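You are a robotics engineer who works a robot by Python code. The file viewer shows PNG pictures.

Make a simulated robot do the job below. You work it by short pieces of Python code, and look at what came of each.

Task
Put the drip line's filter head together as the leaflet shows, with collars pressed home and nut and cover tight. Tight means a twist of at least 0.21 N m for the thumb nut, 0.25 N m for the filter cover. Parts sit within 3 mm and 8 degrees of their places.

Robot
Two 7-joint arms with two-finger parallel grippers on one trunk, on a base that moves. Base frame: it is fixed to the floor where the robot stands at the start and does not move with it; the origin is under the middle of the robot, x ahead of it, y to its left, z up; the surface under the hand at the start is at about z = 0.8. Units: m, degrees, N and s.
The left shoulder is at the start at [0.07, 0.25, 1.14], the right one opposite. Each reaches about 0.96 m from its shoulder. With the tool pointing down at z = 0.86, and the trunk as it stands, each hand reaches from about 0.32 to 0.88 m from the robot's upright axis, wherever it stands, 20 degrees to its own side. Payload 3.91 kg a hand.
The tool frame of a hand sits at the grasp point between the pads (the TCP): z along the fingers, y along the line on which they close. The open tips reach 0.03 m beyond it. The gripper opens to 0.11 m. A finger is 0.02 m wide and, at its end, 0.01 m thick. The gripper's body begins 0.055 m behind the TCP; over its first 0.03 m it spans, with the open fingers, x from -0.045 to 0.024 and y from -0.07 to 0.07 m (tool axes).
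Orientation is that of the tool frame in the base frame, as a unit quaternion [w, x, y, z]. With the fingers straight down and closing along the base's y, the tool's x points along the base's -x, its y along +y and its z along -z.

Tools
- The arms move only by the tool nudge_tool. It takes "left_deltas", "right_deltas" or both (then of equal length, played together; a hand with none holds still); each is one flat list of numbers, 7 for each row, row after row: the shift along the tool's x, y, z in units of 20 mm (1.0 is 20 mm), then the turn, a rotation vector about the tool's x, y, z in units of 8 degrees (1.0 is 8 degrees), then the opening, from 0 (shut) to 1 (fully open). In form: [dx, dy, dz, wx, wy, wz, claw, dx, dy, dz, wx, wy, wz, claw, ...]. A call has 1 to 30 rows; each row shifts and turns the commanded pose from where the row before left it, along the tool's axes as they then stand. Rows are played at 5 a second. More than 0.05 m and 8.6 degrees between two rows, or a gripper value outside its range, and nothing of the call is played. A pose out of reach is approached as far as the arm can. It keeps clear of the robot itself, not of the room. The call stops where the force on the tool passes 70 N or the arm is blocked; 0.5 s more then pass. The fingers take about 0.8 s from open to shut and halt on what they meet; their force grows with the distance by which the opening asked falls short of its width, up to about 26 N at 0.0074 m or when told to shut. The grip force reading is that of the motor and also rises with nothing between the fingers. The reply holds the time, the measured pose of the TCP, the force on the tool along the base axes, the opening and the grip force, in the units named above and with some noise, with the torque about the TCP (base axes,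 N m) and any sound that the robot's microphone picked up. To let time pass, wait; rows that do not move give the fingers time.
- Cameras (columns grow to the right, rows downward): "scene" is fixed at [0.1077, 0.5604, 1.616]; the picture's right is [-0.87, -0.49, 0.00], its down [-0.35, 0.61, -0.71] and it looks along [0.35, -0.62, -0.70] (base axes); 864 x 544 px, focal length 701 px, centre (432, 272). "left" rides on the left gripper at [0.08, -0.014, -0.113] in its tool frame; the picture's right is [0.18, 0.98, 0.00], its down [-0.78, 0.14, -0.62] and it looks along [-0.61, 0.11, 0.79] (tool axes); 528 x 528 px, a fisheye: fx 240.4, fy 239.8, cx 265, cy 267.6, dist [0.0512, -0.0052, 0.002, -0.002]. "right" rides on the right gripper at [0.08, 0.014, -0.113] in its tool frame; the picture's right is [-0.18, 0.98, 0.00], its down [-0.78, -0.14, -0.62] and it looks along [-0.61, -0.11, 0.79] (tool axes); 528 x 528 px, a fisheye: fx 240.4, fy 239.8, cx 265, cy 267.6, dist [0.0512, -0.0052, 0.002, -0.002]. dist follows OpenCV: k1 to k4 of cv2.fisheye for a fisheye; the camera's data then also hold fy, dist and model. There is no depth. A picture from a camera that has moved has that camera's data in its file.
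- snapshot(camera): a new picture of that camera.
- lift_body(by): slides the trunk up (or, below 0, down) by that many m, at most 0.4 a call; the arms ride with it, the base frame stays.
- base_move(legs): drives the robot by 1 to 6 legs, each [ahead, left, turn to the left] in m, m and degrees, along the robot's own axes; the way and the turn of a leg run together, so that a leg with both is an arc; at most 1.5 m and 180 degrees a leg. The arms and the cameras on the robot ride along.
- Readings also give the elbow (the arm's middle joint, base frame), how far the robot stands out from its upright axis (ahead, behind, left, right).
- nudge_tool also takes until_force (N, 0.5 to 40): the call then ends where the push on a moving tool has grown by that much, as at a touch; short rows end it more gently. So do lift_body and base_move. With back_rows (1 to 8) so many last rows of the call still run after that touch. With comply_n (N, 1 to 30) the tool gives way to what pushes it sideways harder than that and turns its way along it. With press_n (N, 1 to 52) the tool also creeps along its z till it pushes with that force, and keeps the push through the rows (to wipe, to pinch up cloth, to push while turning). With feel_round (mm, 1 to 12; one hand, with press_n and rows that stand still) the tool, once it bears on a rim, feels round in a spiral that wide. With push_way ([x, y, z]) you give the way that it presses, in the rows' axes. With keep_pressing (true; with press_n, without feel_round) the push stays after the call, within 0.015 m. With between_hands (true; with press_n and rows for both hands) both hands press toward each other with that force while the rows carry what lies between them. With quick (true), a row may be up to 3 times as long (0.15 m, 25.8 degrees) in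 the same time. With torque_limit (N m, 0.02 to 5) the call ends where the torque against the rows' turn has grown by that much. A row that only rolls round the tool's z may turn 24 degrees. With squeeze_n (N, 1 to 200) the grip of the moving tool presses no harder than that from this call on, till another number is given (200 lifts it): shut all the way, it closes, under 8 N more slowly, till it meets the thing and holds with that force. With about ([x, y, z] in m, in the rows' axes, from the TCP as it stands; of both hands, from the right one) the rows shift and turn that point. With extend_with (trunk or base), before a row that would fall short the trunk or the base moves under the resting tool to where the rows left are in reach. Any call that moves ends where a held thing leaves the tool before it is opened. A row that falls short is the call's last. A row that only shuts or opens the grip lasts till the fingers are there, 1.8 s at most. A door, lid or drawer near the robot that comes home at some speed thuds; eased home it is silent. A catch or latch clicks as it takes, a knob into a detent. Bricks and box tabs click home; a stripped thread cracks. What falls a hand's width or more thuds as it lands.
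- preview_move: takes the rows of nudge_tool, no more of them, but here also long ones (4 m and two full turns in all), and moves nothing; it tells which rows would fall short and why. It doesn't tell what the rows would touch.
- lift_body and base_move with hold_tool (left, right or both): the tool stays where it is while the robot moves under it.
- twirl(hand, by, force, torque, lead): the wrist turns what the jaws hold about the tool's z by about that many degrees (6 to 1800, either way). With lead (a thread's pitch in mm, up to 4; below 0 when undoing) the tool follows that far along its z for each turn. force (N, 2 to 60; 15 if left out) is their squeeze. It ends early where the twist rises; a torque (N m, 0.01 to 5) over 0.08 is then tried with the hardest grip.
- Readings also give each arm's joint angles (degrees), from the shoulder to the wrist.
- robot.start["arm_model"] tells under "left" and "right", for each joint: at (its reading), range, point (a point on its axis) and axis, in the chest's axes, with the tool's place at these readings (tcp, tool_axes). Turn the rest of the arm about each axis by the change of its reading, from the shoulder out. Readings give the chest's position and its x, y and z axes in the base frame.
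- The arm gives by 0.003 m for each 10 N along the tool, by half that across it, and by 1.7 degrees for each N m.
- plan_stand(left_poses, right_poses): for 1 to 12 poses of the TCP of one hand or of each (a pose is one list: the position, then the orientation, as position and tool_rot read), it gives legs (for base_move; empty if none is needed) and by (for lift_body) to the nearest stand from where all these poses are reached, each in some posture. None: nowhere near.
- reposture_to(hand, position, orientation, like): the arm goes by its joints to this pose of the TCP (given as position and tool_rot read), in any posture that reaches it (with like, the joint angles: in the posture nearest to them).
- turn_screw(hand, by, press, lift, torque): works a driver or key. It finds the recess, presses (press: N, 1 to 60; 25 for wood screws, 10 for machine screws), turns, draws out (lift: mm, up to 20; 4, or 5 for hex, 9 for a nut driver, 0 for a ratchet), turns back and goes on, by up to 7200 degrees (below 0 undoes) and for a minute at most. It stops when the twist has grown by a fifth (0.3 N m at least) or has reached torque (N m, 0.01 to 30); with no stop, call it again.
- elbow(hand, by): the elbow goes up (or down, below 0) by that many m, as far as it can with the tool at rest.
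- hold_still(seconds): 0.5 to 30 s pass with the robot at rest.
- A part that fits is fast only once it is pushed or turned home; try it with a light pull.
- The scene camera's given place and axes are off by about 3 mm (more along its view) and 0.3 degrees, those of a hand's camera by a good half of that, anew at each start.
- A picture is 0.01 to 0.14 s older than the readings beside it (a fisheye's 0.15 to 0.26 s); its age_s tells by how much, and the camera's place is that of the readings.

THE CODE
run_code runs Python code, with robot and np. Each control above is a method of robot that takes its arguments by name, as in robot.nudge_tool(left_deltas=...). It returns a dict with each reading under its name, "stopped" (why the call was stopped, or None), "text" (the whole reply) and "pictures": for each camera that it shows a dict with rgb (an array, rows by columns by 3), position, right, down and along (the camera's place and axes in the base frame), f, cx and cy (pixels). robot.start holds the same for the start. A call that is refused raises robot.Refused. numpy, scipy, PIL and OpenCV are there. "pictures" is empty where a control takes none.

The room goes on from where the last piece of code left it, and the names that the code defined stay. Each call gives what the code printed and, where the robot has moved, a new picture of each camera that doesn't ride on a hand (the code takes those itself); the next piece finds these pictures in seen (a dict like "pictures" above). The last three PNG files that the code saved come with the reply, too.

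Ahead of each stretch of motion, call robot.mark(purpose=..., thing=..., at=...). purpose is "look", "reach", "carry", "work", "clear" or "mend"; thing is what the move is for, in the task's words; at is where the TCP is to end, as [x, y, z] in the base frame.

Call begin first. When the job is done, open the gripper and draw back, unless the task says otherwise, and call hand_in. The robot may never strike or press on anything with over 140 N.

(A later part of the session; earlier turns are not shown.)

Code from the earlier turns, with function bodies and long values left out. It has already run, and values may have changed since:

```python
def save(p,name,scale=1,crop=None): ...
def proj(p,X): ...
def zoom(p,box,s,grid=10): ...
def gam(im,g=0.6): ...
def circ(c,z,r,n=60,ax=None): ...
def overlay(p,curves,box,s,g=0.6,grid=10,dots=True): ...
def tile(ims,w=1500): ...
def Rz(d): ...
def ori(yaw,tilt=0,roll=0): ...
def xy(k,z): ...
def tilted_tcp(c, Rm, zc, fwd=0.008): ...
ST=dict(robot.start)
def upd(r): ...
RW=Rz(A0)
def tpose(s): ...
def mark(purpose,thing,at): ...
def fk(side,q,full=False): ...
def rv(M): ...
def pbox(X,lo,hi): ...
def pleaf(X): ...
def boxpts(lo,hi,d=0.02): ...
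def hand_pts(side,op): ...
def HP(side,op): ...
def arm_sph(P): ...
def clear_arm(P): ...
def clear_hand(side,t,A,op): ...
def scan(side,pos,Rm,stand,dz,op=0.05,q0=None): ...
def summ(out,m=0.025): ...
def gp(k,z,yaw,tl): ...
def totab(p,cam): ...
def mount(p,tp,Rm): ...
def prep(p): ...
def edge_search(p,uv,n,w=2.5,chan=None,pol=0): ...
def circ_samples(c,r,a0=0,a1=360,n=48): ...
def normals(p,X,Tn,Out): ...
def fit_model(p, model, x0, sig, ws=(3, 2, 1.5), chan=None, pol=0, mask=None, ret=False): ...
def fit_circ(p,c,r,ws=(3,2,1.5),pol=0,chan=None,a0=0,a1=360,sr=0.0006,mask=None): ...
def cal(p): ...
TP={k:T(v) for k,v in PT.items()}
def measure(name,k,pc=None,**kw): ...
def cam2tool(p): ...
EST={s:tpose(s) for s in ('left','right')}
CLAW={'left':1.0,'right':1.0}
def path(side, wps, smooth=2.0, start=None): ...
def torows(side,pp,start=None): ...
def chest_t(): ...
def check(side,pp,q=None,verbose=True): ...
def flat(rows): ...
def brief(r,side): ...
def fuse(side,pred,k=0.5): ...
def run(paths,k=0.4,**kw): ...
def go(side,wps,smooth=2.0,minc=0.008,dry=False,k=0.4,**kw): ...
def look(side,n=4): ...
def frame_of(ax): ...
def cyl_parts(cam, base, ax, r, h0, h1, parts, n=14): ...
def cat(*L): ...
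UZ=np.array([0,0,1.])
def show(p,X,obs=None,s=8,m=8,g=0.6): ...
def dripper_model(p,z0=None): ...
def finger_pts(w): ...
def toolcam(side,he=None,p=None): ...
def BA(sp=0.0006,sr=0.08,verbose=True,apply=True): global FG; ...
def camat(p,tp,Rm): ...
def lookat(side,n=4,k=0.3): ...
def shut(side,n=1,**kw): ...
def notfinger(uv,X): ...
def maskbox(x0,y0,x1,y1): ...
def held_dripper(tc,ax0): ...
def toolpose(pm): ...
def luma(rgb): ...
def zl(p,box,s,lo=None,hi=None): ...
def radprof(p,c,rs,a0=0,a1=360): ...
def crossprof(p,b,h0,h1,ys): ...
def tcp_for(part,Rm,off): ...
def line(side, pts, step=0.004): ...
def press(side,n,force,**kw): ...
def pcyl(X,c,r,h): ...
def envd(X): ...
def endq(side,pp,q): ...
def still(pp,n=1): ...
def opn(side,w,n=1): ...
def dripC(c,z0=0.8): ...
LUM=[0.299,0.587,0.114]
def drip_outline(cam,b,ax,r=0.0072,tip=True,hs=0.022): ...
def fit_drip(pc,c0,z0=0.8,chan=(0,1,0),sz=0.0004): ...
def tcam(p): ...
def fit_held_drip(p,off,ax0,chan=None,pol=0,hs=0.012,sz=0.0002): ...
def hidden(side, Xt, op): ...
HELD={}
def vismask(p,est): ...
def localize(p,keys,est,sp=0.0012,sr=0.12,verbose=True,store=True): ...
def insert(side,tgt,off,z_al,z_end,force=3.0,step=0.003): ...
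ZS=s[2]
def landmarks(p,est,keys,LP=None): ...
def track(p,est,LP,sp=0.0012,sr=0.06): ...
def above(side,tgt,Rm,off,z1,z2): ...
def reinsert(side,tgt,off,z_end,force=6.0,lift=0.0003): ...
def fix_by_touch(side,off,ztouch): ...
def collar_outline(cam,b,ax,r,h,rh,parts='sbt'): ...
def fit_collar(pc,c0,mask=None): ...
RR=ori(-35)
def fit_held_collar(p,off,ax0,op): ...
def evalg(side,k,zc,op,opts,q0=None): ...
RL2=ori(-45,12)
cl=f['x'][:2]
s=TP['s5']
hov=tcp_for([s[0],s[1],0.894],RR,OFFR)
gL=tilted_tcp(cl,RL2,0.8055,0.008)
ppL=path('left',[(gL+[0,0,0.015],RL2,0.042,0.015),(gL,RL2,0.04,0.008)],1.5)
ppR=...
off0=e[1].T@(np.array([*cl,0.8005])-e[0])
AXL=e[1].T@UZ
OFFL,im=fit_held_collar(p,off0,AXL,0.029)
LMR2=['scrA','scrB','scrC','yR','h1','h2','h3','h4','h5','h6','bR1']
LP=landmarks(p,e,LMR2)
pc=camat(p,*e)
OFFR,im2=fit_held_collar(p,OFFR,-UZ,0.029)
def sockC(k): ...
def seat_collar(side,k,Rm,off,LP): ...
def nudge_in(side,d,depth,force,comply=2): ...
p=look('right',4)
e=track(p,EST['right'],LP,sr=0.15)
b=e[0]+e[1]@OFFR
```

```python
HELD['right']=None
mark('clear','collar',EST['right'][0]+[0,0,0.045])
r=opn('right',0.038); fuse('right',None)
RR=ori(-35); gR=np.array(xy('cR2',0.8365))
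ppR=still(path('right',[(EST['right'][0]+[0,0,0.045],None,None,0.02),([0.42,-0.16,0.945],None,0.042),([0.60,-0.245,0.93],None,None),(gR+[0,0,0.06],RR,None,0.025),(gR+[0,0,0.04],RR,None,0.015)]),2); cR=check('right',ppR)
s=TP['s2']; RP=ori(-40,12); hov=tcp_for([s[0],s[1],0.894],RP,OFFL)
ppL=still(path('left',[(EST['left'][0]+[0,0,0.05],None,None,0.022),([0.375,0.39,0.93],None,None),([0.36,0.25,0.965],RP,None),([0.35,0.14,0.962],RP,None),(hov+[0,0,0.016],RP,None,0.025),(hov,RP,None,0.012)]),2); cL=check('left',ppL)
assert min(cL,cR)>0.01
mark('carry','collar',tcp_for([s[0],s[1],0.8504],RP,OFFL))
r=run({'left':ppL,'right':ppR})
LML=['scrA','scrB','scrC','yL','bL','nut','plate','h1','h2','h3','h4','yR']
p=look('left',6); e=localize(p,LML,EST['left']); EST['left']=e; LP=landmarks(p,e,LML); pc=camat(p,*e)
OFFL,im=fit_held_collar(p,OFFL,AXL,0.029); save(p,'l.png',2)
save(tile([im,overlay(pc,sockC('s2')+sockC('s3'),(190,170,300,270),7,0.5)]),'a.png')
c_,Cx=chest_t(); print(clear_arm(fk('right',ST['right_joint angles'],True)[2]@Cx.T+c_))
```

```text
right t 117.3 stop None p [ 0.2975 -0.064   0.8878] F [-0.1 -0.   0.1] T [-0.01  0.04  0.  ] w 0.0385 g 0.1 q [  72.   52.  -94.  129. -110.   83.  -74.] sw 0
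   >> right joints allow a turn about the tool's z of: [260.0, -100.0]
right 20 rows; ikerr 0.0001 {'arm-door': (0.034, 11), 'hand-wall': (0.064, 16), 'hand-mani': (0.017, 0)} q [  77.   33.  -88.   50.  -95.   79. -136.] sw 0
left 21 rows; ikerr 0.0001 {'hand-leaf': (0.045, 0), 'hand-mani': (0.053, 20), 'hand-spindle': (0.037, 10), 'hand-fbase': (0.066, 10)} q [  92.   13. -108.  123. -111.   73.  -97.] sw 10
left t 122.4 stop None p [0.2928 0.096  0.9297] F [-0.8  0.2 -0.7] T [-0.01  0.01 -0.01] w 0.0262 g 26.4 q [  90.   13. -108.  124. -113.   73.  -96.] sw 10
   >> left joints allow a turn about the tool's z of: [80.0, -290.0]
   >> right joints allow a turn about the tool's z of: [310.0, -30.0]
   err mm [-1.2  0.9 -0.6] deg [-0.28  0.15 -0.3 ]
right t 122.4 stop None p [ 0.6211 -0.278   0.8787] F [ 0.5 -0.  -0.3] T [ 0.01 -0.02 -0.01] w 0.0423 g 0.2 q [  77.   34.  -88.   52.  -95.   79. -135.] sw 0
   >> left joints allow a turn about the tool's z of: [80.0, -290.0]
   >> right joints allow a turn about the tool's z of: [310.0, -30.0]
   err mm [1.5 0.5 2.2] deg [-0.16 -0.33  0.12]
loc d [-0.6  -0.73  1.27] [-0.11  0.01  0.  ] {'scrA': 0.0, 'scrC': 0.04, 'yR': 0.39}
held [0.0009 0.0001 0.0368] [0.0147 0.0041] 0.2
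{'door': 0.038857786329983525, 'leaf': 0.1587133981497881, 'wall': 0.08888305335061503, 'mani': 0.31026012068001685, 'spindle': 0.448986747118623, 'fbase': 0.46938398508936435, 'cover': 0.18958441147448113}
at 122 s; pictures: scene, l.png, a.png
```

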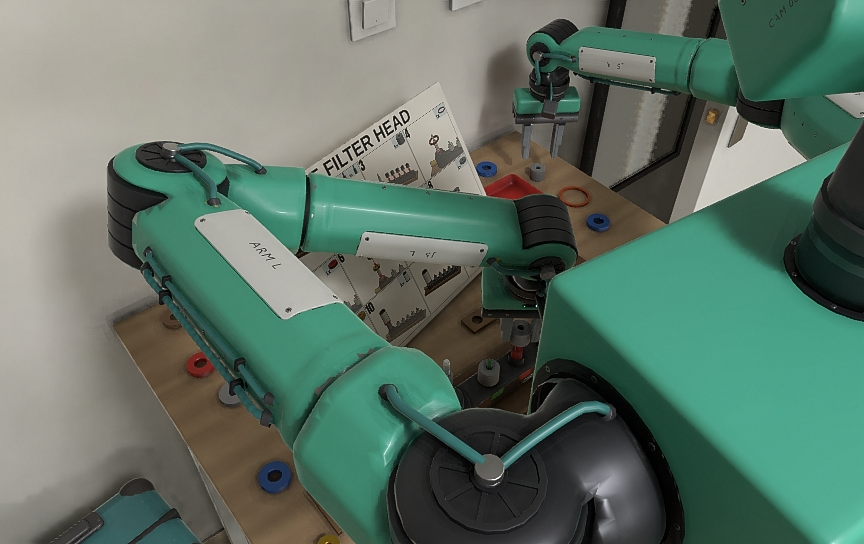

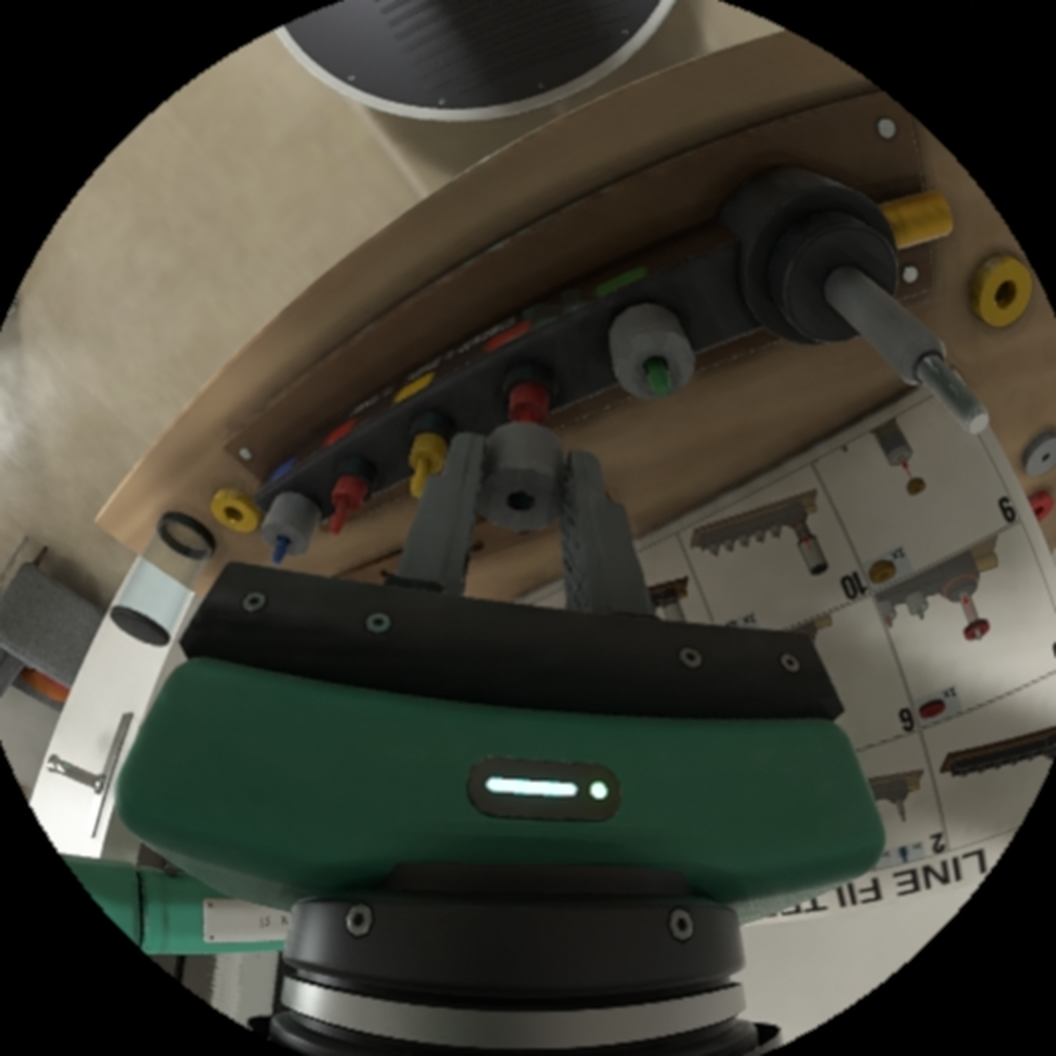

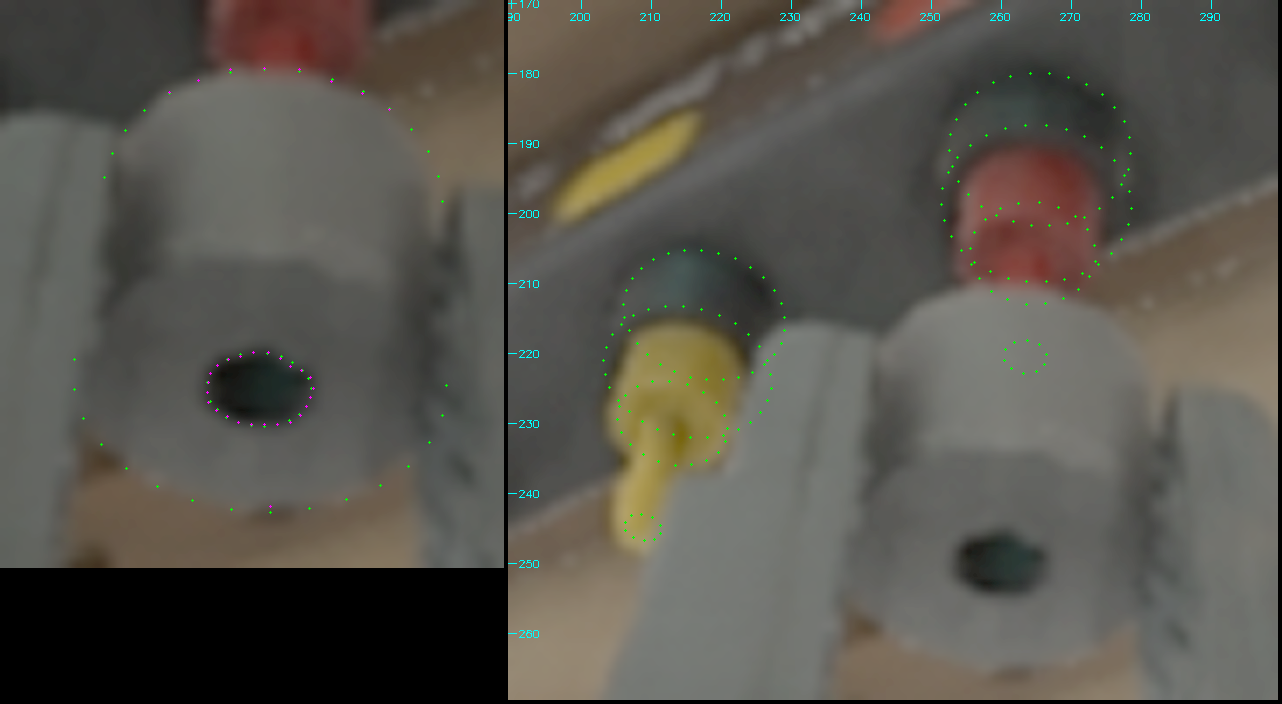

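```python
CH={'s1':(-1,1,0),'s2':(1,-0.5,-0.5),'s3':(0.5,0.5,-1),'s4':(1,-0.5,-0.5),'s5':(-1,0,1)}
def fit_seated_drip(p,e,k):
    pc=camat(p,*e); cam=pc['position']; mk=vismask(p,e)
    m=lambda x:cat(cyl_parts(cam,np.array([x[0],x[1],ZS]),UZ,x[2],0,0.010,'sb',12))
    f=fit_model(pc,m,[*TP[k][:2],0.007],[.002,.002,.0004],chan=CH[k],pol=-1,mask=mk)
    if f: print(k,'dripper',((f['x'][:2]-TP[k][:2])*1000).round(2),f['x'][2].round(4),round(f['rms'],2),f['n'])
    return f
def fit_seated_collar(p,e,k):
    pc=camat(p,*e); cam=pc['position']; mk=vismask(p,e)
    m=lambda x:cyl_parts(cam,np.array([x[0],x[1],0.8504]),UZ,x[2],0,0.0225,'sbt',16)
    f=fit_model(pc,m,[*TP[k][:2],0.0144],[.002,.002,.0004],chan=LUM,pol=-1,mask=mk)
    if f: print(k,'collar',((f['x'][:2]-TP[k][:2])*1000).round(2),f['x'][2].round(4),round(f['rms'],2),f['n'])
    return f
fs=[fit_seated_drip(p,e,k) for k in ('s2','s3','s4')]+[fit_seated_collar(p,e,k) for k in ('s1','s5')]
```

```text
s2 dripper [-0.25 -0.65] 0.008 0.2 36
s3 dripper [-0.67 -0.  ] 0.008 0.13 21
s4 dripper [-1.1  -0.01] 0.0076 0.18 36
s1 collar [-0.15 -0.64] 0.0145 0.13 55
s5 collar [ 0.03 -0.54] 0.0149 0.11 31
at 122 s; pictures: none, as the robot has not moved
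```

```python
_landmarks=landmarks
def landmarks(p,est,keys,LP=None):
    out=_landmarks(p,est,[k for k in keys if k[0]!='C'],LP); pc=camat(p,*est); cam=pc['position']; mk=vismask(p,est)
    for k in keys:
        if k[0]!='C': continue
        c=(LP or TP)[k]; m=lambda x:cyl_parts(cam,np.array([x[0],x[1],0.8504]),UZ,x[2],0,0.0225,'sbt',16)
        X=m([c[0],c[1],0.016])[0]
        if mk(proj(pc,X),X).mean()<0.8: continue
        f=fit_model(pc,m,[c[0],c[1],0.0144],[.002,.002,.0004],chan=LUM,pol=-1,mask=mk)
        if f is None or f['rms']>0.35 or f['n']<25 or abs(f['x'][2]-0.0144)>0.0008: continue
        out[k]=np.array([*f['x'][:2],c[2]])
    return out
for i in range(1,6): TP['C%d'%i]=np.array([*TP['s%d'%i][:2],0.862])
LP=landmarks(p,e,LML+['C1','C5']); print(LP.keys())
def seat_collar(side,s,Rm,off,LP):
    r=above(side,s,Rm,off,0.878,0.866)
    p=look(side,6); e=track(p,EST[side],LP); EST[side]=e; b=e[0]+e[1]@off; print('bottom',b,s)
    assert np.linalg.norm((b-s)[:2])<0.003
    mark('work','collar',tcp_for([s[0],s[1],0.8504],Rm,off))
    r=insert(side,s,off,0.8625,0.843,force=9.0)
    p=look(side,4); e=track(p,EST[side],LP,sr=0.15); EST[side]=e; b=e[0]+e[1]@off; print('bottom',b,s)
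    save(gam(zoom(p,(225,180,305,275),7),.5),'a.png'); return r,b
s=TP['s2']+[-0.0002,-0.0006,0]
r,b=seat_collar('left',s,RP,OFFL,LP)
```

```text
dict_keys(['scrA', 'scrC', 'yR', 'C1', 'C5'])
left t 123.6 stop None p [0.2939 0.0973 0.9015] F [ 0.1 -0.4  0.3] T [-0.03 -0.01  0.03] w 0.0262 g 26.1 q [  89.   12. -110.  123. -115.   73.  -96.] sw 10
   >> left joints allow a turn about the tool's z of: [100.0, -300.0]
   err mm [ 0.1  2.9 -0.7] deg [ 0.14 -0.04 -0.15]
track d [ 1.03  1.33 -0.63] [ 0.08  0.   -0.09] {'scrC': 0.18, 'C1': 0.07}
bottom [0.3001 0.0918 0.8653] [0.2991 0.0901 0.8581]
left t 125.4 stop stopped in row 7 (left hand): the force on the tool changed by as much as was asked; the commanded pose now lies on the row's line, as far along as the tool got p [0.2924 0.0938 0.8927] F [0.9 0.  1.9] T [-0.02 -0.02 -0.01] w 0.0262 g 25.8 q [  88.   12. -110.  122. -116.   72.  -96.] sw 9
   >> left joints allow a turn about the tool's z of: [100.0, -300.0]
   >> stopped in row 7 (left hand): the force on the tool changed by as much as was asked; the commanded pose now lies on the row's line, as far along as the tool got
   part z [0.2978 0.0896 0.8565]
track d [ 1.03 -0.7   1.08] [ 0.01 -0.03  0.05] {'scrA': 0.01, 'scrC': 0.02, 'C1': 0.01}
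bottom [0.2989 0.0889 0.8576] [0.2991 0.0901 0.8581]
at 125 s; pictures: scene, a.png
```

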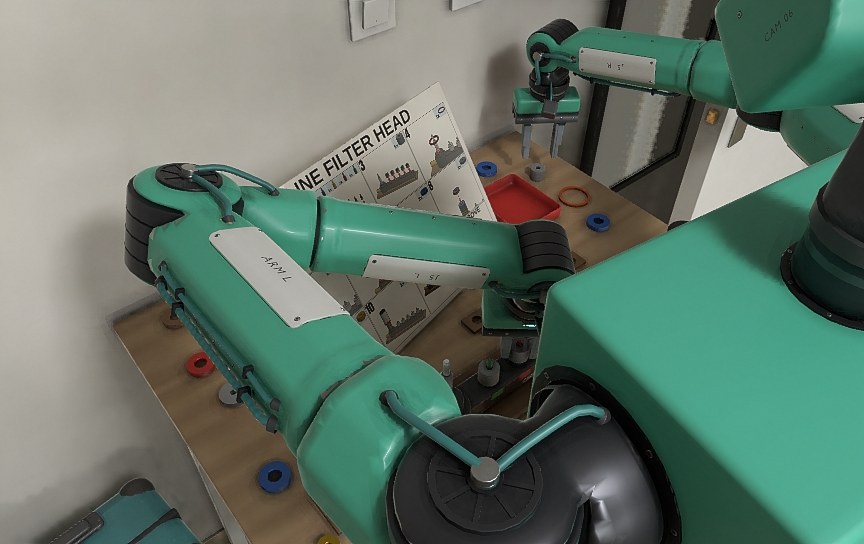

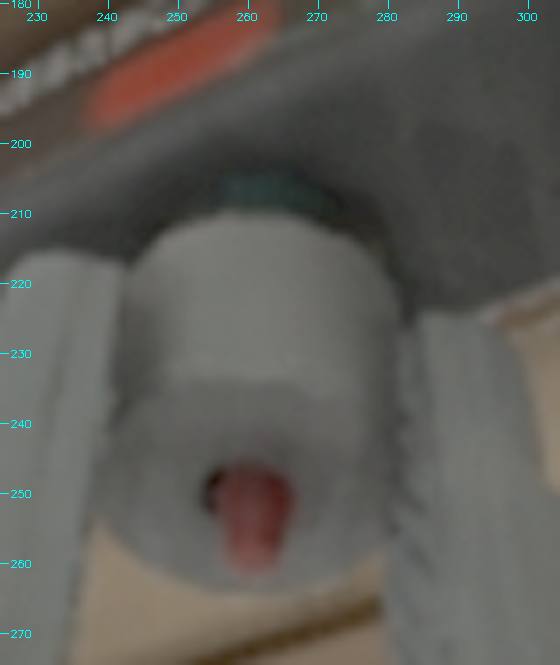

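```python
def retry(side,s,off,LP,depth,force,gain=0.85):
    e=EST[side]; b=e[0]+e[1]@off
    r=nudge_in(side,(s-b)[:2]*gain,depth,force)
    p=look(side,4); e=track(p,EST[side],LP,sr=0.15); EST[side]=e; b=e[0]+e[1]@off; print('bottom',b,s)
    save(gam(zoom(p,(225,180,305,275),7),.5),'a.png'); return r,b
r,b=retry('left',s,OFFL,LP,0.015,10.0)
pr=look('right',6); EST['right']=tpose('right'); er=localize(pr,['cR2','bR2','bR1','cR3'],EST['right']); EST['right']=er
f,im=fit_collar(camat(pr,*er),TP['cR2']); save(im,'b.png'); save(pr,'r.png',2); pRing=pr; eRing=er
```

```text
left t 126.8 stop stopped in row 5 (left hand): the force on the tool changed by as much as was asked; the commanded pose now lies on the row's line, as far along as the tool got p [0.2926 0.0953 0.8929] F [ 0.9 -0.2 -0.1] T [-0.03 -0.06  0.  ] w 0.0262 g 26.1 q [  88.   12. -110.  123. -116.   72.  -96.] sw 9
   >> left joints allow a turn about the tool's z of: [100.0, -300.0]
   >> stopped in row 5 (left hand): the force on the tool changed by as much as was asked; the commanded pose now lies on the row's line, as far along as the tool got
track d [ 0.23 -1.38  1.24] [-0.01 -0.02  0.15] {'scrA': 0.02, 'scrC': 0.03, 'C1': 0.02}
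bottom [0.2983 0.0897 0.858 ] [0.2991 0.0901 0.8581]
  drop bR2 0.83
loc d [ 0.78 -0.77 -0.46] [-0.1   0.15 -0.09] {'cR2': 0.08, 'bR1': 0.27, 'cR3': 0.08}
collar [ 0.6199 -0.2789  0.8003  0.0144  0.0219  0.0041] 0.35
at 127 s; pictures: scene, a.png, b.png, r.png
```

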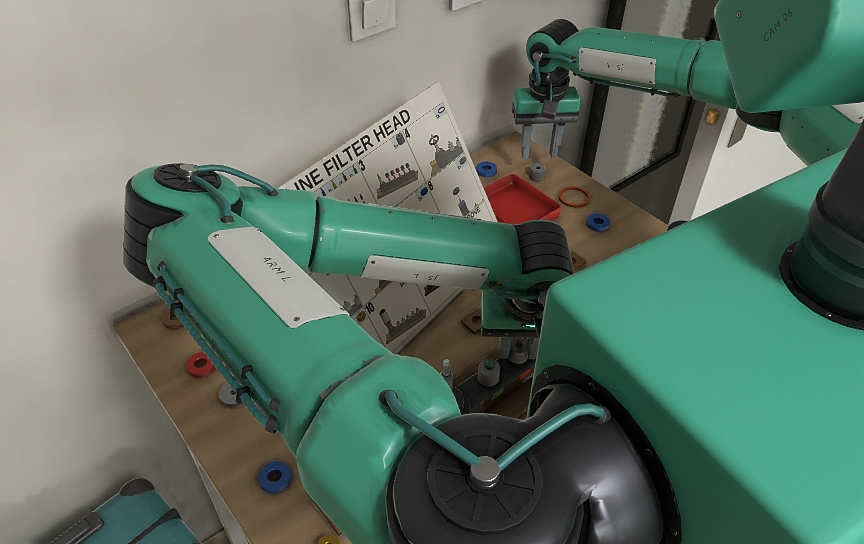

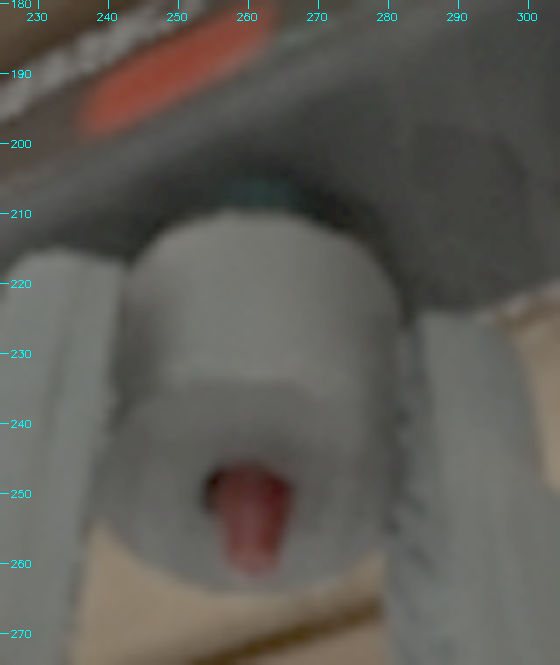

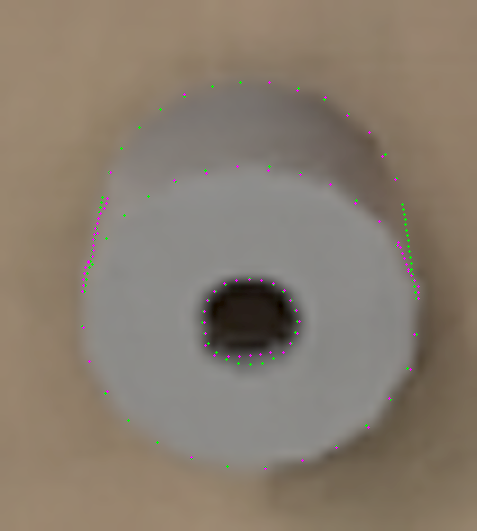

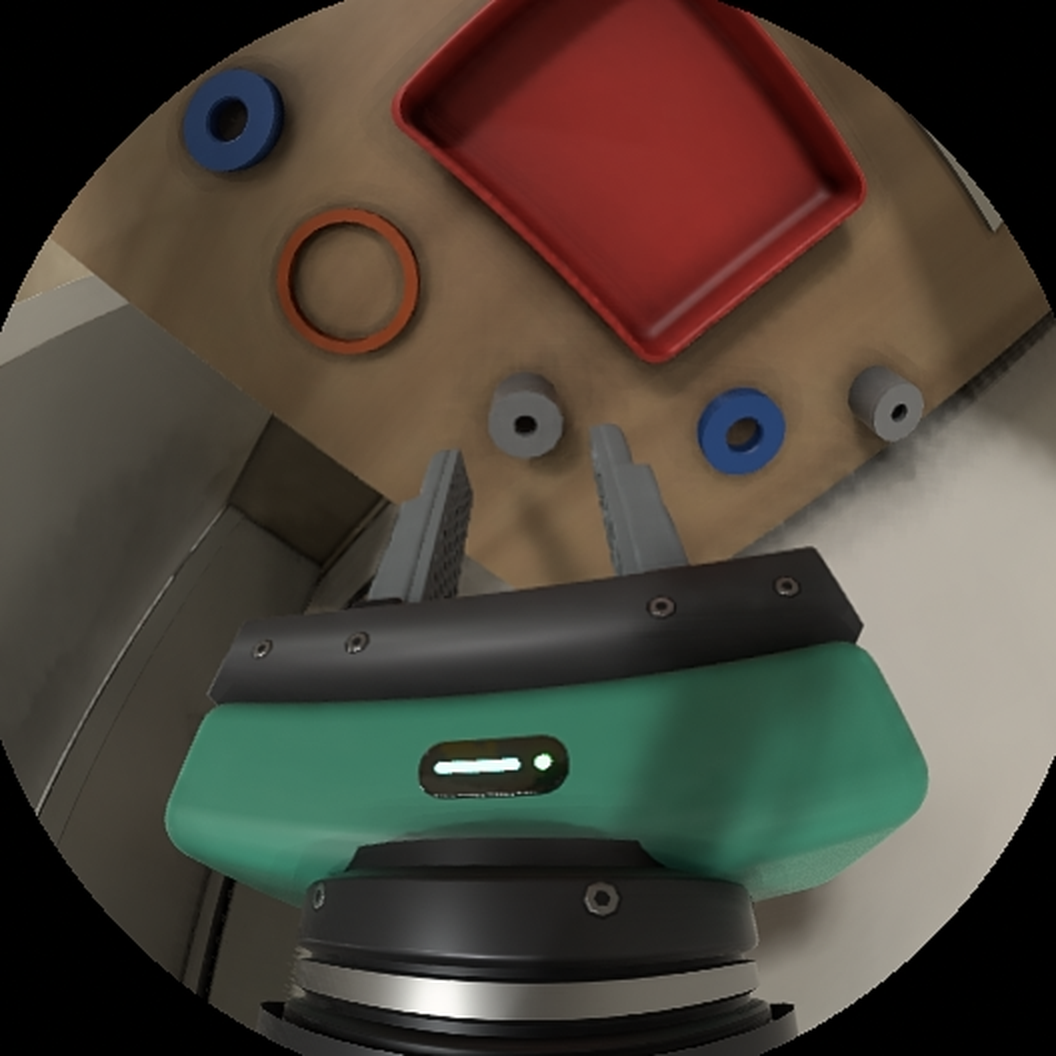

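```python
def down_t(side): return [float(v) for v in EST[side][1].T@(-UZ)]
r=press('left',5,12,feel_round=2,push_way=down_t('left'))
p=look('left',4); e=track(p,EST['left'],LP,sr=0.15); EST['left']=e; b=e[0]+e[1]@OFFL; print('bottom',b,s)
save(gam(zoom(p,(225,180,305,275),7),.5),'a.png')
```

```text
left t 135.8 stop stopped in row 5 (left hand): it sank and bears again, or is held from two sides; the commanded pose is now the measured one p [0.2934 0.096  0.8851] F [0.6 0.2 0.7] T [-0.03 -0.01  0.02] w 0.0262 g 25.6 q [  87.   12. -111.  122. -118.   72.  -97.] sw 9
   >> left joints allow a turn about the tool's z of: [100.0, -310.0]
   >> the left tool went since the first touch: [0.0014, -0.0001, -0.0077]
   >> heard: snap
   >> stopped in row 5 (left hand): it sank and bears again, or is held from two sides; the commanded pose is now the measured one
track d [ 0.67 -1.48  1.09] [ 0.05 -0.02  0.12] {'scrA': 0.02, 'scrC': 0.02, 'C1': 0.02}
bottom [0.2996 0.0901 0.85  ] [0.2991 0.0901 0.8581]
at 136 s; pictures: scene, a.png
```

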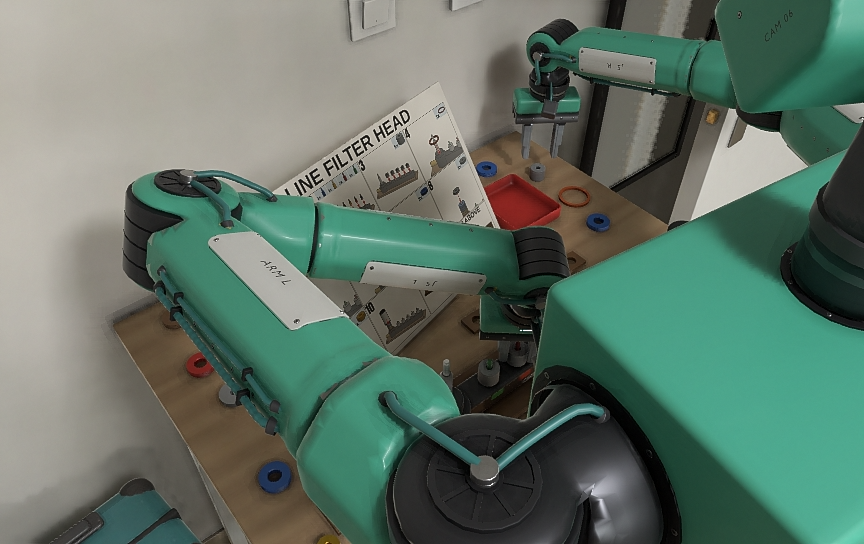

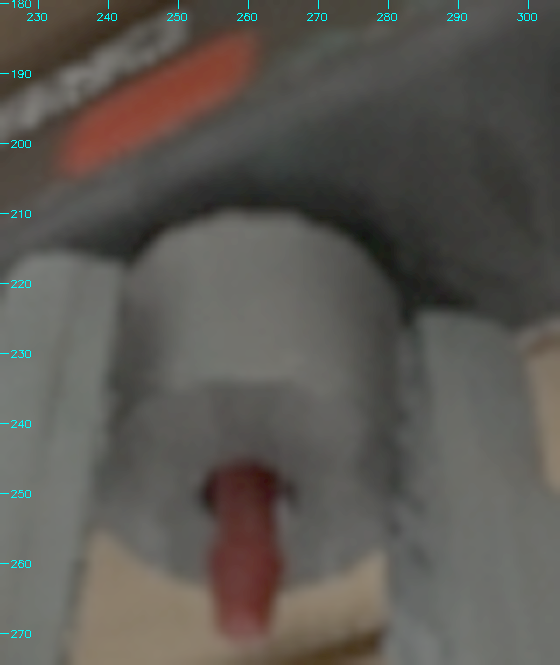

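```python
cr=f['x'][:2]; HELD['left']=None
mark('clear','collar',EST['left'][0]+[0,0,0.045])
r=opn('left',0.038); fuse('left',None)
RD_=ori(-20); gL=np.array(xy('rL',0.832))
ppL=still(path('left',[(EST['left'][0]+[0,0,0.045],None,None,0.02),([0.355,0.15,0.96],None,None),([0.365,0.33,0.96],ori(-35,10),0.045),([0.43,0.45,0.94],ori(-30,8),None),([0.57,0.46,0.915],RD_,0.056),(gL+[0,0,0.055],RD_,None,0.025),(gL+[0,0,0.035],RD_,None,0.015)]),2); assert check('left',ppL)>0.01
gR=np.array([*cr,0.8365])
ppR=path('right',[(gR+[0,0,0.015],RR,0.042,0.015),(gR,RR,0.04,0.008)],1.5); assert check('right',ppR)>0.01
mark('reach','collar',gR)
r=run({'left':ppL,'right':ppR})
r=shut('right'); assert 0.025<ST['right_gripper_width']<0.03
p=look('right',6); e=localize(p,['bR2','bR1','cR3'],EST['right'],store=False); EST['right']=e
off0=e[1].T@(np.array([*cr,0.8005])-e[0]); print(off0)
OFFR,im=fit_held_collar(p,off0,-UZ,0.029); HELD['right']=(OFFR,-UZ,0.0145,0.0225)
s=TP['s4']; hov=tcp_for([s[0],s[1],0.894],RR,OFFR)
ppR=still(path('right',[(EST['right'][0]+[0,0,0.045],None,None,0.022),([0.58,-0.225,0.915],None,None),([0.42,-0.12,0.95],None,None),(hov+[0.008,-0.008,0.02],RR,None,0.03),(hov+[0,0,0.012],RR,None,0.015),(hov,RR,None,0.012)]),2); assert check('right',ppR)>0.015
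mark('carry','collar',tcp_for([s[0],s[1],0.8504],RR,OFFR))
r=run({'right':ppR})
p=look('right',6); e=localize(p,LMR2,EST['right']); EST['right']=e; LP=landmarks(p,e,LMR2+['C1','C2','C5']); pc=camat(p,*e)
print({k:((v-TP[k])[:2]*1000).round(2) for k,v in LP.items()})
OFFR,im2=fit_held_collar(p,OFFR,-UZ,0.029)
fs=[fit_seated_drip(p,e,k) for k in ('s4','s3')]
save(tile([im,im2,overlay(pc,sockC('s3')+sockC('s4'),(235,140,345,240),6,0.5)]),'a.png')
```

```text
left t 136.4 stop None p [0.2957 0.0974 0.8849] F [-0.5 -0.9  0.6] T [0.01 0.06 0.  ] w 0.0384 g 0.1 q [  87.   12. -111.  122. -118.   71.  -97.] sw 9
   >> left joints allow a turn about the tool's z of: [100.0, -310.0]
left 26 rows; ikerr 0.0001 {'arm-leaf': (0.039, 21), 'hand-leaf': (0.04, 17), 'hand-mani': (0.013, 0), 'hand-spindle': (0.027, 7), 'hand-fbase': (0.056, 0)} q [  91.   46. -115.   85.  -87.   66. -154.] sw 19
right 6 rows; ikerr 0.0001 {'arm-door': (0.041, 0), 'hand-wall': (0.063, 0)} q [  74.   32.  -88.   47.  -96.   76. -137.] sw 0
left t 142.6 stop None p [0.6007 0.4234 0.8681] F [-0.1 -0.3  0.1] T [-0.01 -0.   -0.04] w 0.0563 g 0.0 q [  92.   46. -115.   86.  -87.   66. -153.] sw 19
   >> left joints allow a turn about the tool's z of: [10.0, -320.0]
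   >> right joints allow a turn about the tool's z of: [310.0, -30.0]
   err mm [ 0.3 -1.4  1.1] deg [-0.11 -0.23 -0.05]
right t 142.6 stop None p [ 0.6197 -0.2787  0.8372] F [-0.3  0.8  0.7] T [-0.02 -0.02  0.01] w 0.0408 g 0.0 q [  75.   33.  -88.   50.  -96.   77. -136.] sw 0
   >> left joints allow a turn about the tool's z of: [10.0, -320.0]
   >> right joints allow a turn about the tool's z of: [310.0, -30.0]
   err mm [-0.3  0.2  0.7] deg [-0.01 -0.11  0.12]
right t 143.1 stop None p [ 0.6195 -0.2791  0.8371] F [-0.1 -0.4  0.1] T [-0.   -0.02 -0.02] w 0.028 g 26.6 q [  75.   33.  -88.   50.  -96.   77. -136.] sw 0
   >> right joints allow a turn about the tool's z of: [310.0, -30.0]
loc d [ 0.38 -0.45 -0.38] [-0.07  0.02  0.05] {'bR2': 0.83, 'cR3': 0.08}
[0.0005 0.0003 0.036 ]
held [ 0.0004 -0.0002  0.036 ] [0.0142 0.0043] 0.3
right 21 rows; ikerr 0.0001 {'arm-door': (0.035, 3), 'hand-leaf': (0.063, 6), 'hand-wall': (0.064, 1), 'hand-mani': (0.054, 18)} q [  77.   44.  -91.  131. -104.   88.  -66.] sw -3
right t 147.4 stop None p [ 0.2977 -0.0123  0.9298] F [ 0.5  0.4 -0.5] T [ 0.02 -0.02  0.03] w 0.028 g 26.1 q [  76.   44.  -91.  131. -105.   89.  -66.] sw -3
   >> right joints allow a turn about the tool's z of: [240.0, -110.0]
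   err mm [-2.   0.9 -0.2] deg [-0.01 -0.11  0.12]
loc d [ 0.37  0.4  -0.94] [-0.    0.    0.08] {'scrC': 0.03, 'yR': 0.35, 'h1': 0.19, 'h2': 0.11}
{'scrC': array([ 0.03, -0.  ]), 'yR': array([-0.42, -0.17]), 'h1': array([ 0.25, -0.06]), 'h2': array([-0.12,  0.09]), 'C1': array([ 0.24, -0.06]), 'C2': array([ 0.24, -0.12])}
held [ 0.0005 -0.0002  0.036 ] [0.0143 0.0043] 0.33
s4 dripper [-1.13  0.06] 0.0076 0.12 21
s3 dripper [-1.27 -0.13] 0.0074 0.27 33
at 147 s; pictures: scene, a.png
```

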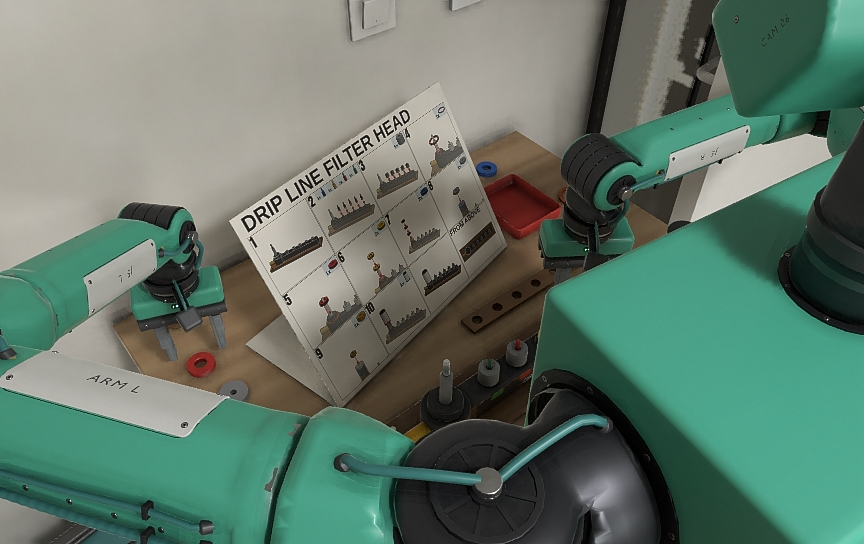

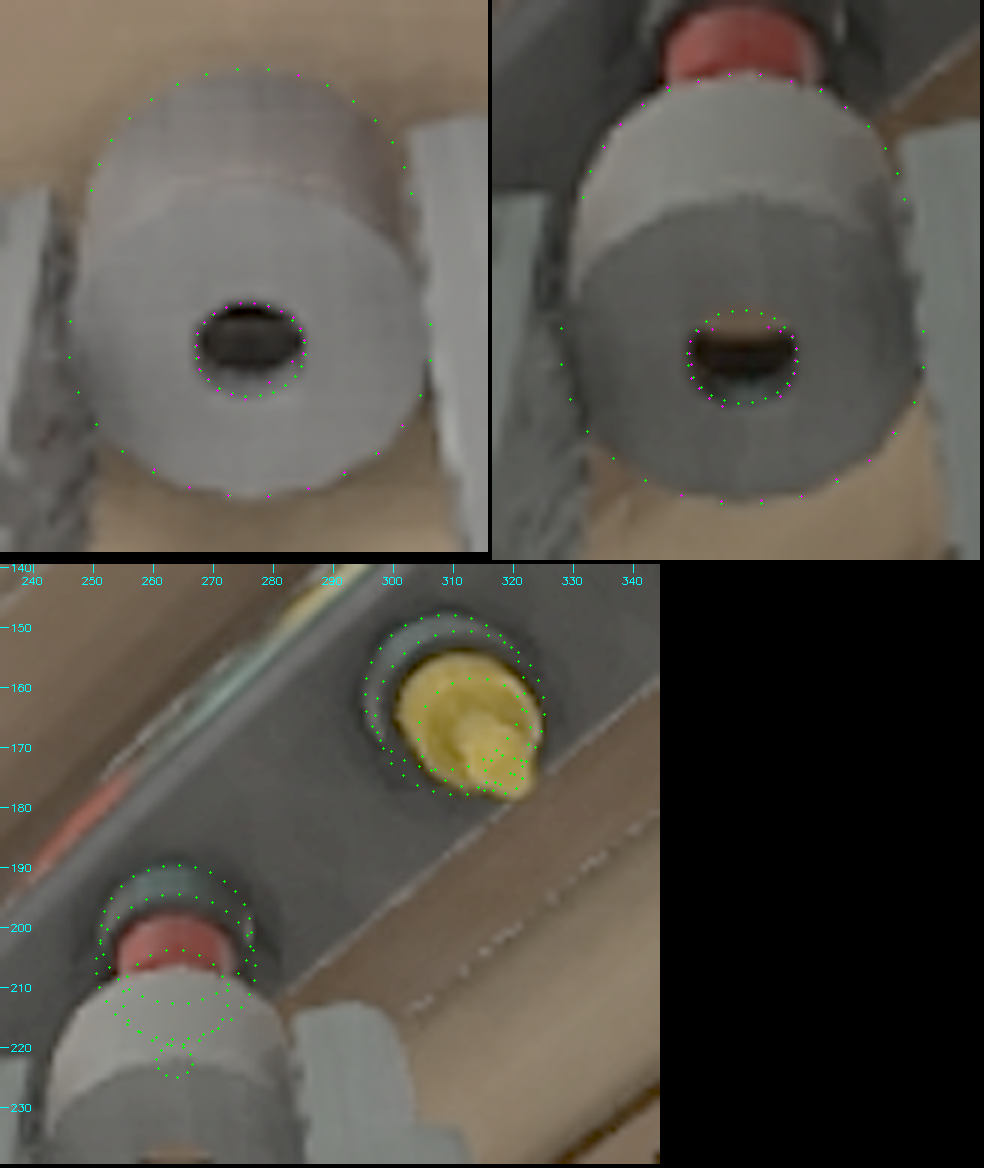

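```python
def trim(side,s,Rm,off,LP,z,tol=0.0004,n=2,gain=0.85):
    for i in range(n+1):
        p=look(side,6); e=track(p,EST[side],LP); EST[side]=e; b=e[0]+e[1]@off; d=(s-b)[:2]; print('   off mm',(-d*1000).round(2),'z',b[2].round(4))
        assert np.linalg.norm(d)<0.004
        if np.linalg.norm(d)<tol or i==n: return p,d
        q=e[0]+[d[0]*gain,d[1]*gain,min(0,z-b[2])]
        rows=torows(side,still([(q,e[1],CLAW[side])],2)); r=upd(robot.nudge_tool(**{side+'_deltas':flat(rows)})); EST[side]=(q,e[1]); print('   F',(RW.T@np.array(r[side+'_wrist_force'])).round(1))
def seat_collar(side,s,Rm,off,LP):
    r=above(side,s,Rm,off,0.878,ZS+0.0035)
    p,d=trim(side,s,Rm,off,LP,ZS+0.0015)
    mark('work','collar',tcp_for([s[0],s[1],0.8504],Rm,off))
    p0,R0=EST[side]; b=p0+R0@off; dd=np.r_[d*0.7,0]
    r=run({side:line(side,[p0+dd+[0,0,-0.001],p0+dd+[0,0,0.843-b[2]]],0.003)},until_force=9.0)
    p=look(side,4); e=track(p,EST[side],LP,sr=0.15); EST[side]=e; b=e[0]+e[1]@off; print('bottom',b,s)
    save(gam(zoom(p,(225,180,305,275),7),.5),'a.png'); return r,b
s=TP['s4']+[0.0001,0,0]
r,b=seat_collar('right',s,RR,OFFR,LP)
```

```text
right t 148.7 stop None p [ 0.2989 -0.0135  0.8993] F [ 0.6 -0.1  0.1] T [ 0.06 -0.04 -0.01] w 0.028 g 25.6 q [  73.   44.  -93.  129. -109.   87.  -66.] sw -3
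   >> right joints allow a turn about the tool's z of: [250.0, -110.0]
   err mm [-0.9 -0.2  1.7] deg [ 0.11 -0.01 -0.39]
track d [-0.07 -0.67  1.45] [ 0.01  0.03 -0.27] {'scrC': 0.05, 'yR': 0.09, 'h1': 0.05, 'h2': 0.16, 'C2': 0.1}
   off mm [-0.18 -0.67] z 0.8632
   F [ 0.3 -0.2  1.2]
track d [ 0.99 -0.17 -0.52] [ 0.01 -0.   -0.02] {'scrC': 0.1, 'yR': 0.08, 'h1': 0.09, 'h2': 0.14, 'C2': 0.06}
   off mm [ 0.97 -0.26] z 0.8591
   F [ 0.2  0.1 -0.5]
track d [-0.38  0.33  0.55] [ 0.   -0.01 -0.03] {'scrC': 0.09, 'yR': 0.27, 'h1': 0.06, 'h2': 0.02, 'C2': 0.04}
   off mm [-0.23  0.3 ] z 0.8596
right t 152.0 stop stopped in row 7 (right hand): the force on the tool changed by as much as was asked; the commanded pose now lies on the row's line, as far along as the tool got p [ 0.2989 -0.012   0.8853] F [1.3 0.4 2. ] T [-0.01 -0.06  0.  ] w 0.028 g 26.0 q [  71.   44.  -93.  129. -111.   86.  -67.] sw -3
   >> right joints allow a turn about the tool's z of: [250.0, -110.0]
   >> heard: snap
   >> stopped in row 7 (right hand): the force on the tool changed by as much as was asked; the commanded pose now lies on the row's line, as far along as the tool got
track d [ 0.82 -1.18  1.28] [-0.03  0.17  0.02] {'scrC': 0.05, 'h1': 0.06, 'h2': 0.14, 'C2': 0.02}
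bottom [ 0.2993 -0.013   0.8506] [ 0.2994 -0.0131  0.8581]
at 152 s; pictures: scene, a.png
```

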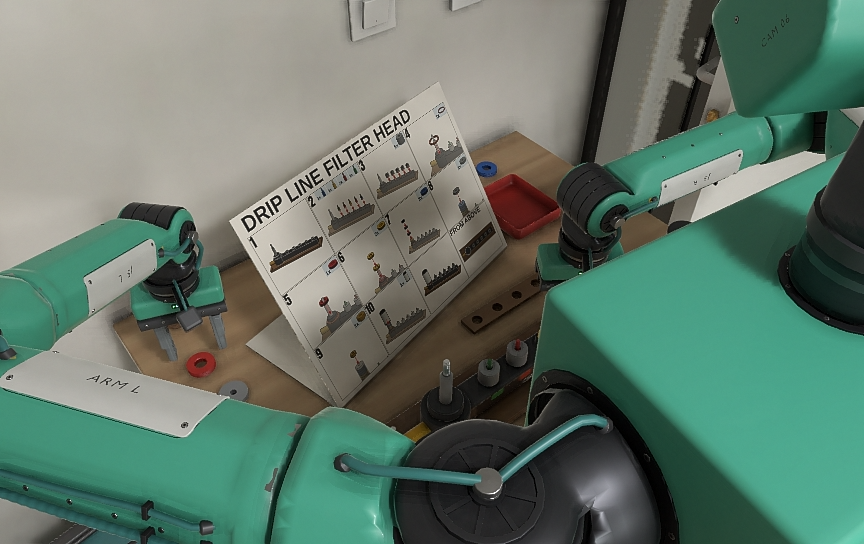

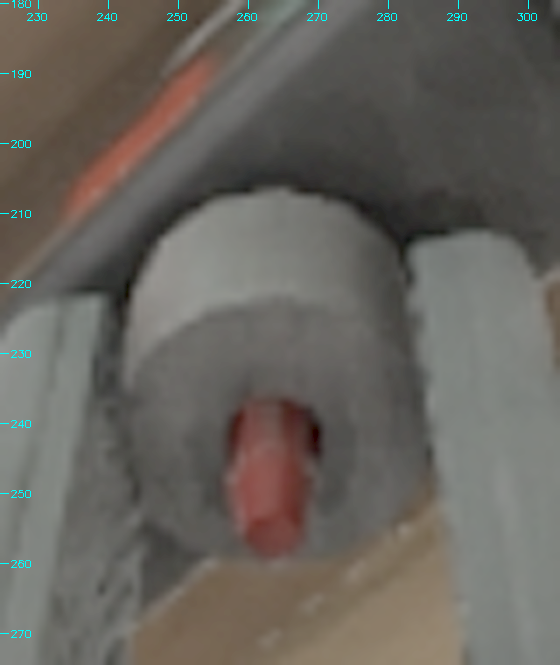

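```python
HELD['right']=None
mark('clear','collar',EST['right'][0]+[0,0,0.045])
r=opn('right',0.038); fuse('right',None)
RW3=ori(3,25); print(TP['cR3']); gR=tilted_tcp(TP['cR3'],RW3,0.805,0.006); hd=Rz(3)[:,0]
ppR=still(path('right',[(EST['right'][0]+[0,0,0.045],None,None,0.02),([0.42,-0.14,0.945],ori(-25,8),0.042),([0.60,-0.205,0.915],ori(-5,20),None),(gR+[-0.02,-0.012,0.055],RW3,None,0.025),(gR+[-0.008,0,0.035],RW3,None,0.015)]),2); c=check('right',ppR)
t=robot.preview_move(right_deltas=flat(torows('right',ppR)[:30]))['text']; print(t); assert c>0.015 and 'every' in t
mark('reach','collar',gR)
r=run({'right':ppR})
c_,Cx=chest_t(); print({k:round(v,3) for k,v in clear_arm(fk('right',ST['right_joint angles'],True)[2]@Cx.T+c_).items() if v<0.1})
pr=look('right',6); er=localize(pr,['bR2','cR3'],EST['right'],sr=0.06); EST['right']=er; pc=camat(pr,*er)
f,im=fit_collar(pc,TP['cR3']); save(im,'b.png'); save(pr,'r.png',2)
```

```text
right t 152.6 stop None p [ 0.2982 -0.0117  0.887 ] F [ 0.5 -0.1  0.1] T [ 0.01  0.   -0.02] w 0.038 g 0.1 q [  71.   44.  -94.  129. -111.   86.  -67.] sw -3
   >> right joints allow a turn about the tool's z of: [250.0, -110.0]
[ 0.7264 -0.1511  0.823 ]
right 23 rows; ikerr 0.0002 {'arm-door': (0.043, 13), 'arm-leaf': (0.034, 20), 'arm-wall': (0.077, 20), 'hand-leaf': (0.032, 17), 'hand-wall': (0.029, 22), 'hand-mani': (0.016, 0)} q [  76.   26.  -88.   56. -108.   55. -157.] sw -1
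every row is in reach
right t 157.3 stop None p [ 0.7089 -0.1506  0.8693] F [ 0.5  0.4 -0.3] T [-0.    0.03 -0.01] w 0.0418 g 0.0 q [  75.   26.  -88.   56. -108.   55. -157.] sw -1
   >> right joints allow a turn about the tool's z of: [350.0, -10.0]
   err mm [ 0.1  1.  -2.1] deg [-0.04  0.33  0.49]
{'door': 0.095, 'leaf': 0.034, 'wall': 0.08}
loc d [ 1.44  0.12 -1.82] [-0.01  0.    0.01] {'bR2': 1.0, 'cR3': 0.09}
collar [ 0.7269 -0.1511  0.8003  0.0144  0.0224  0.0044] 0.19
at 157 s; pictures: scene, b.png, r.png
```

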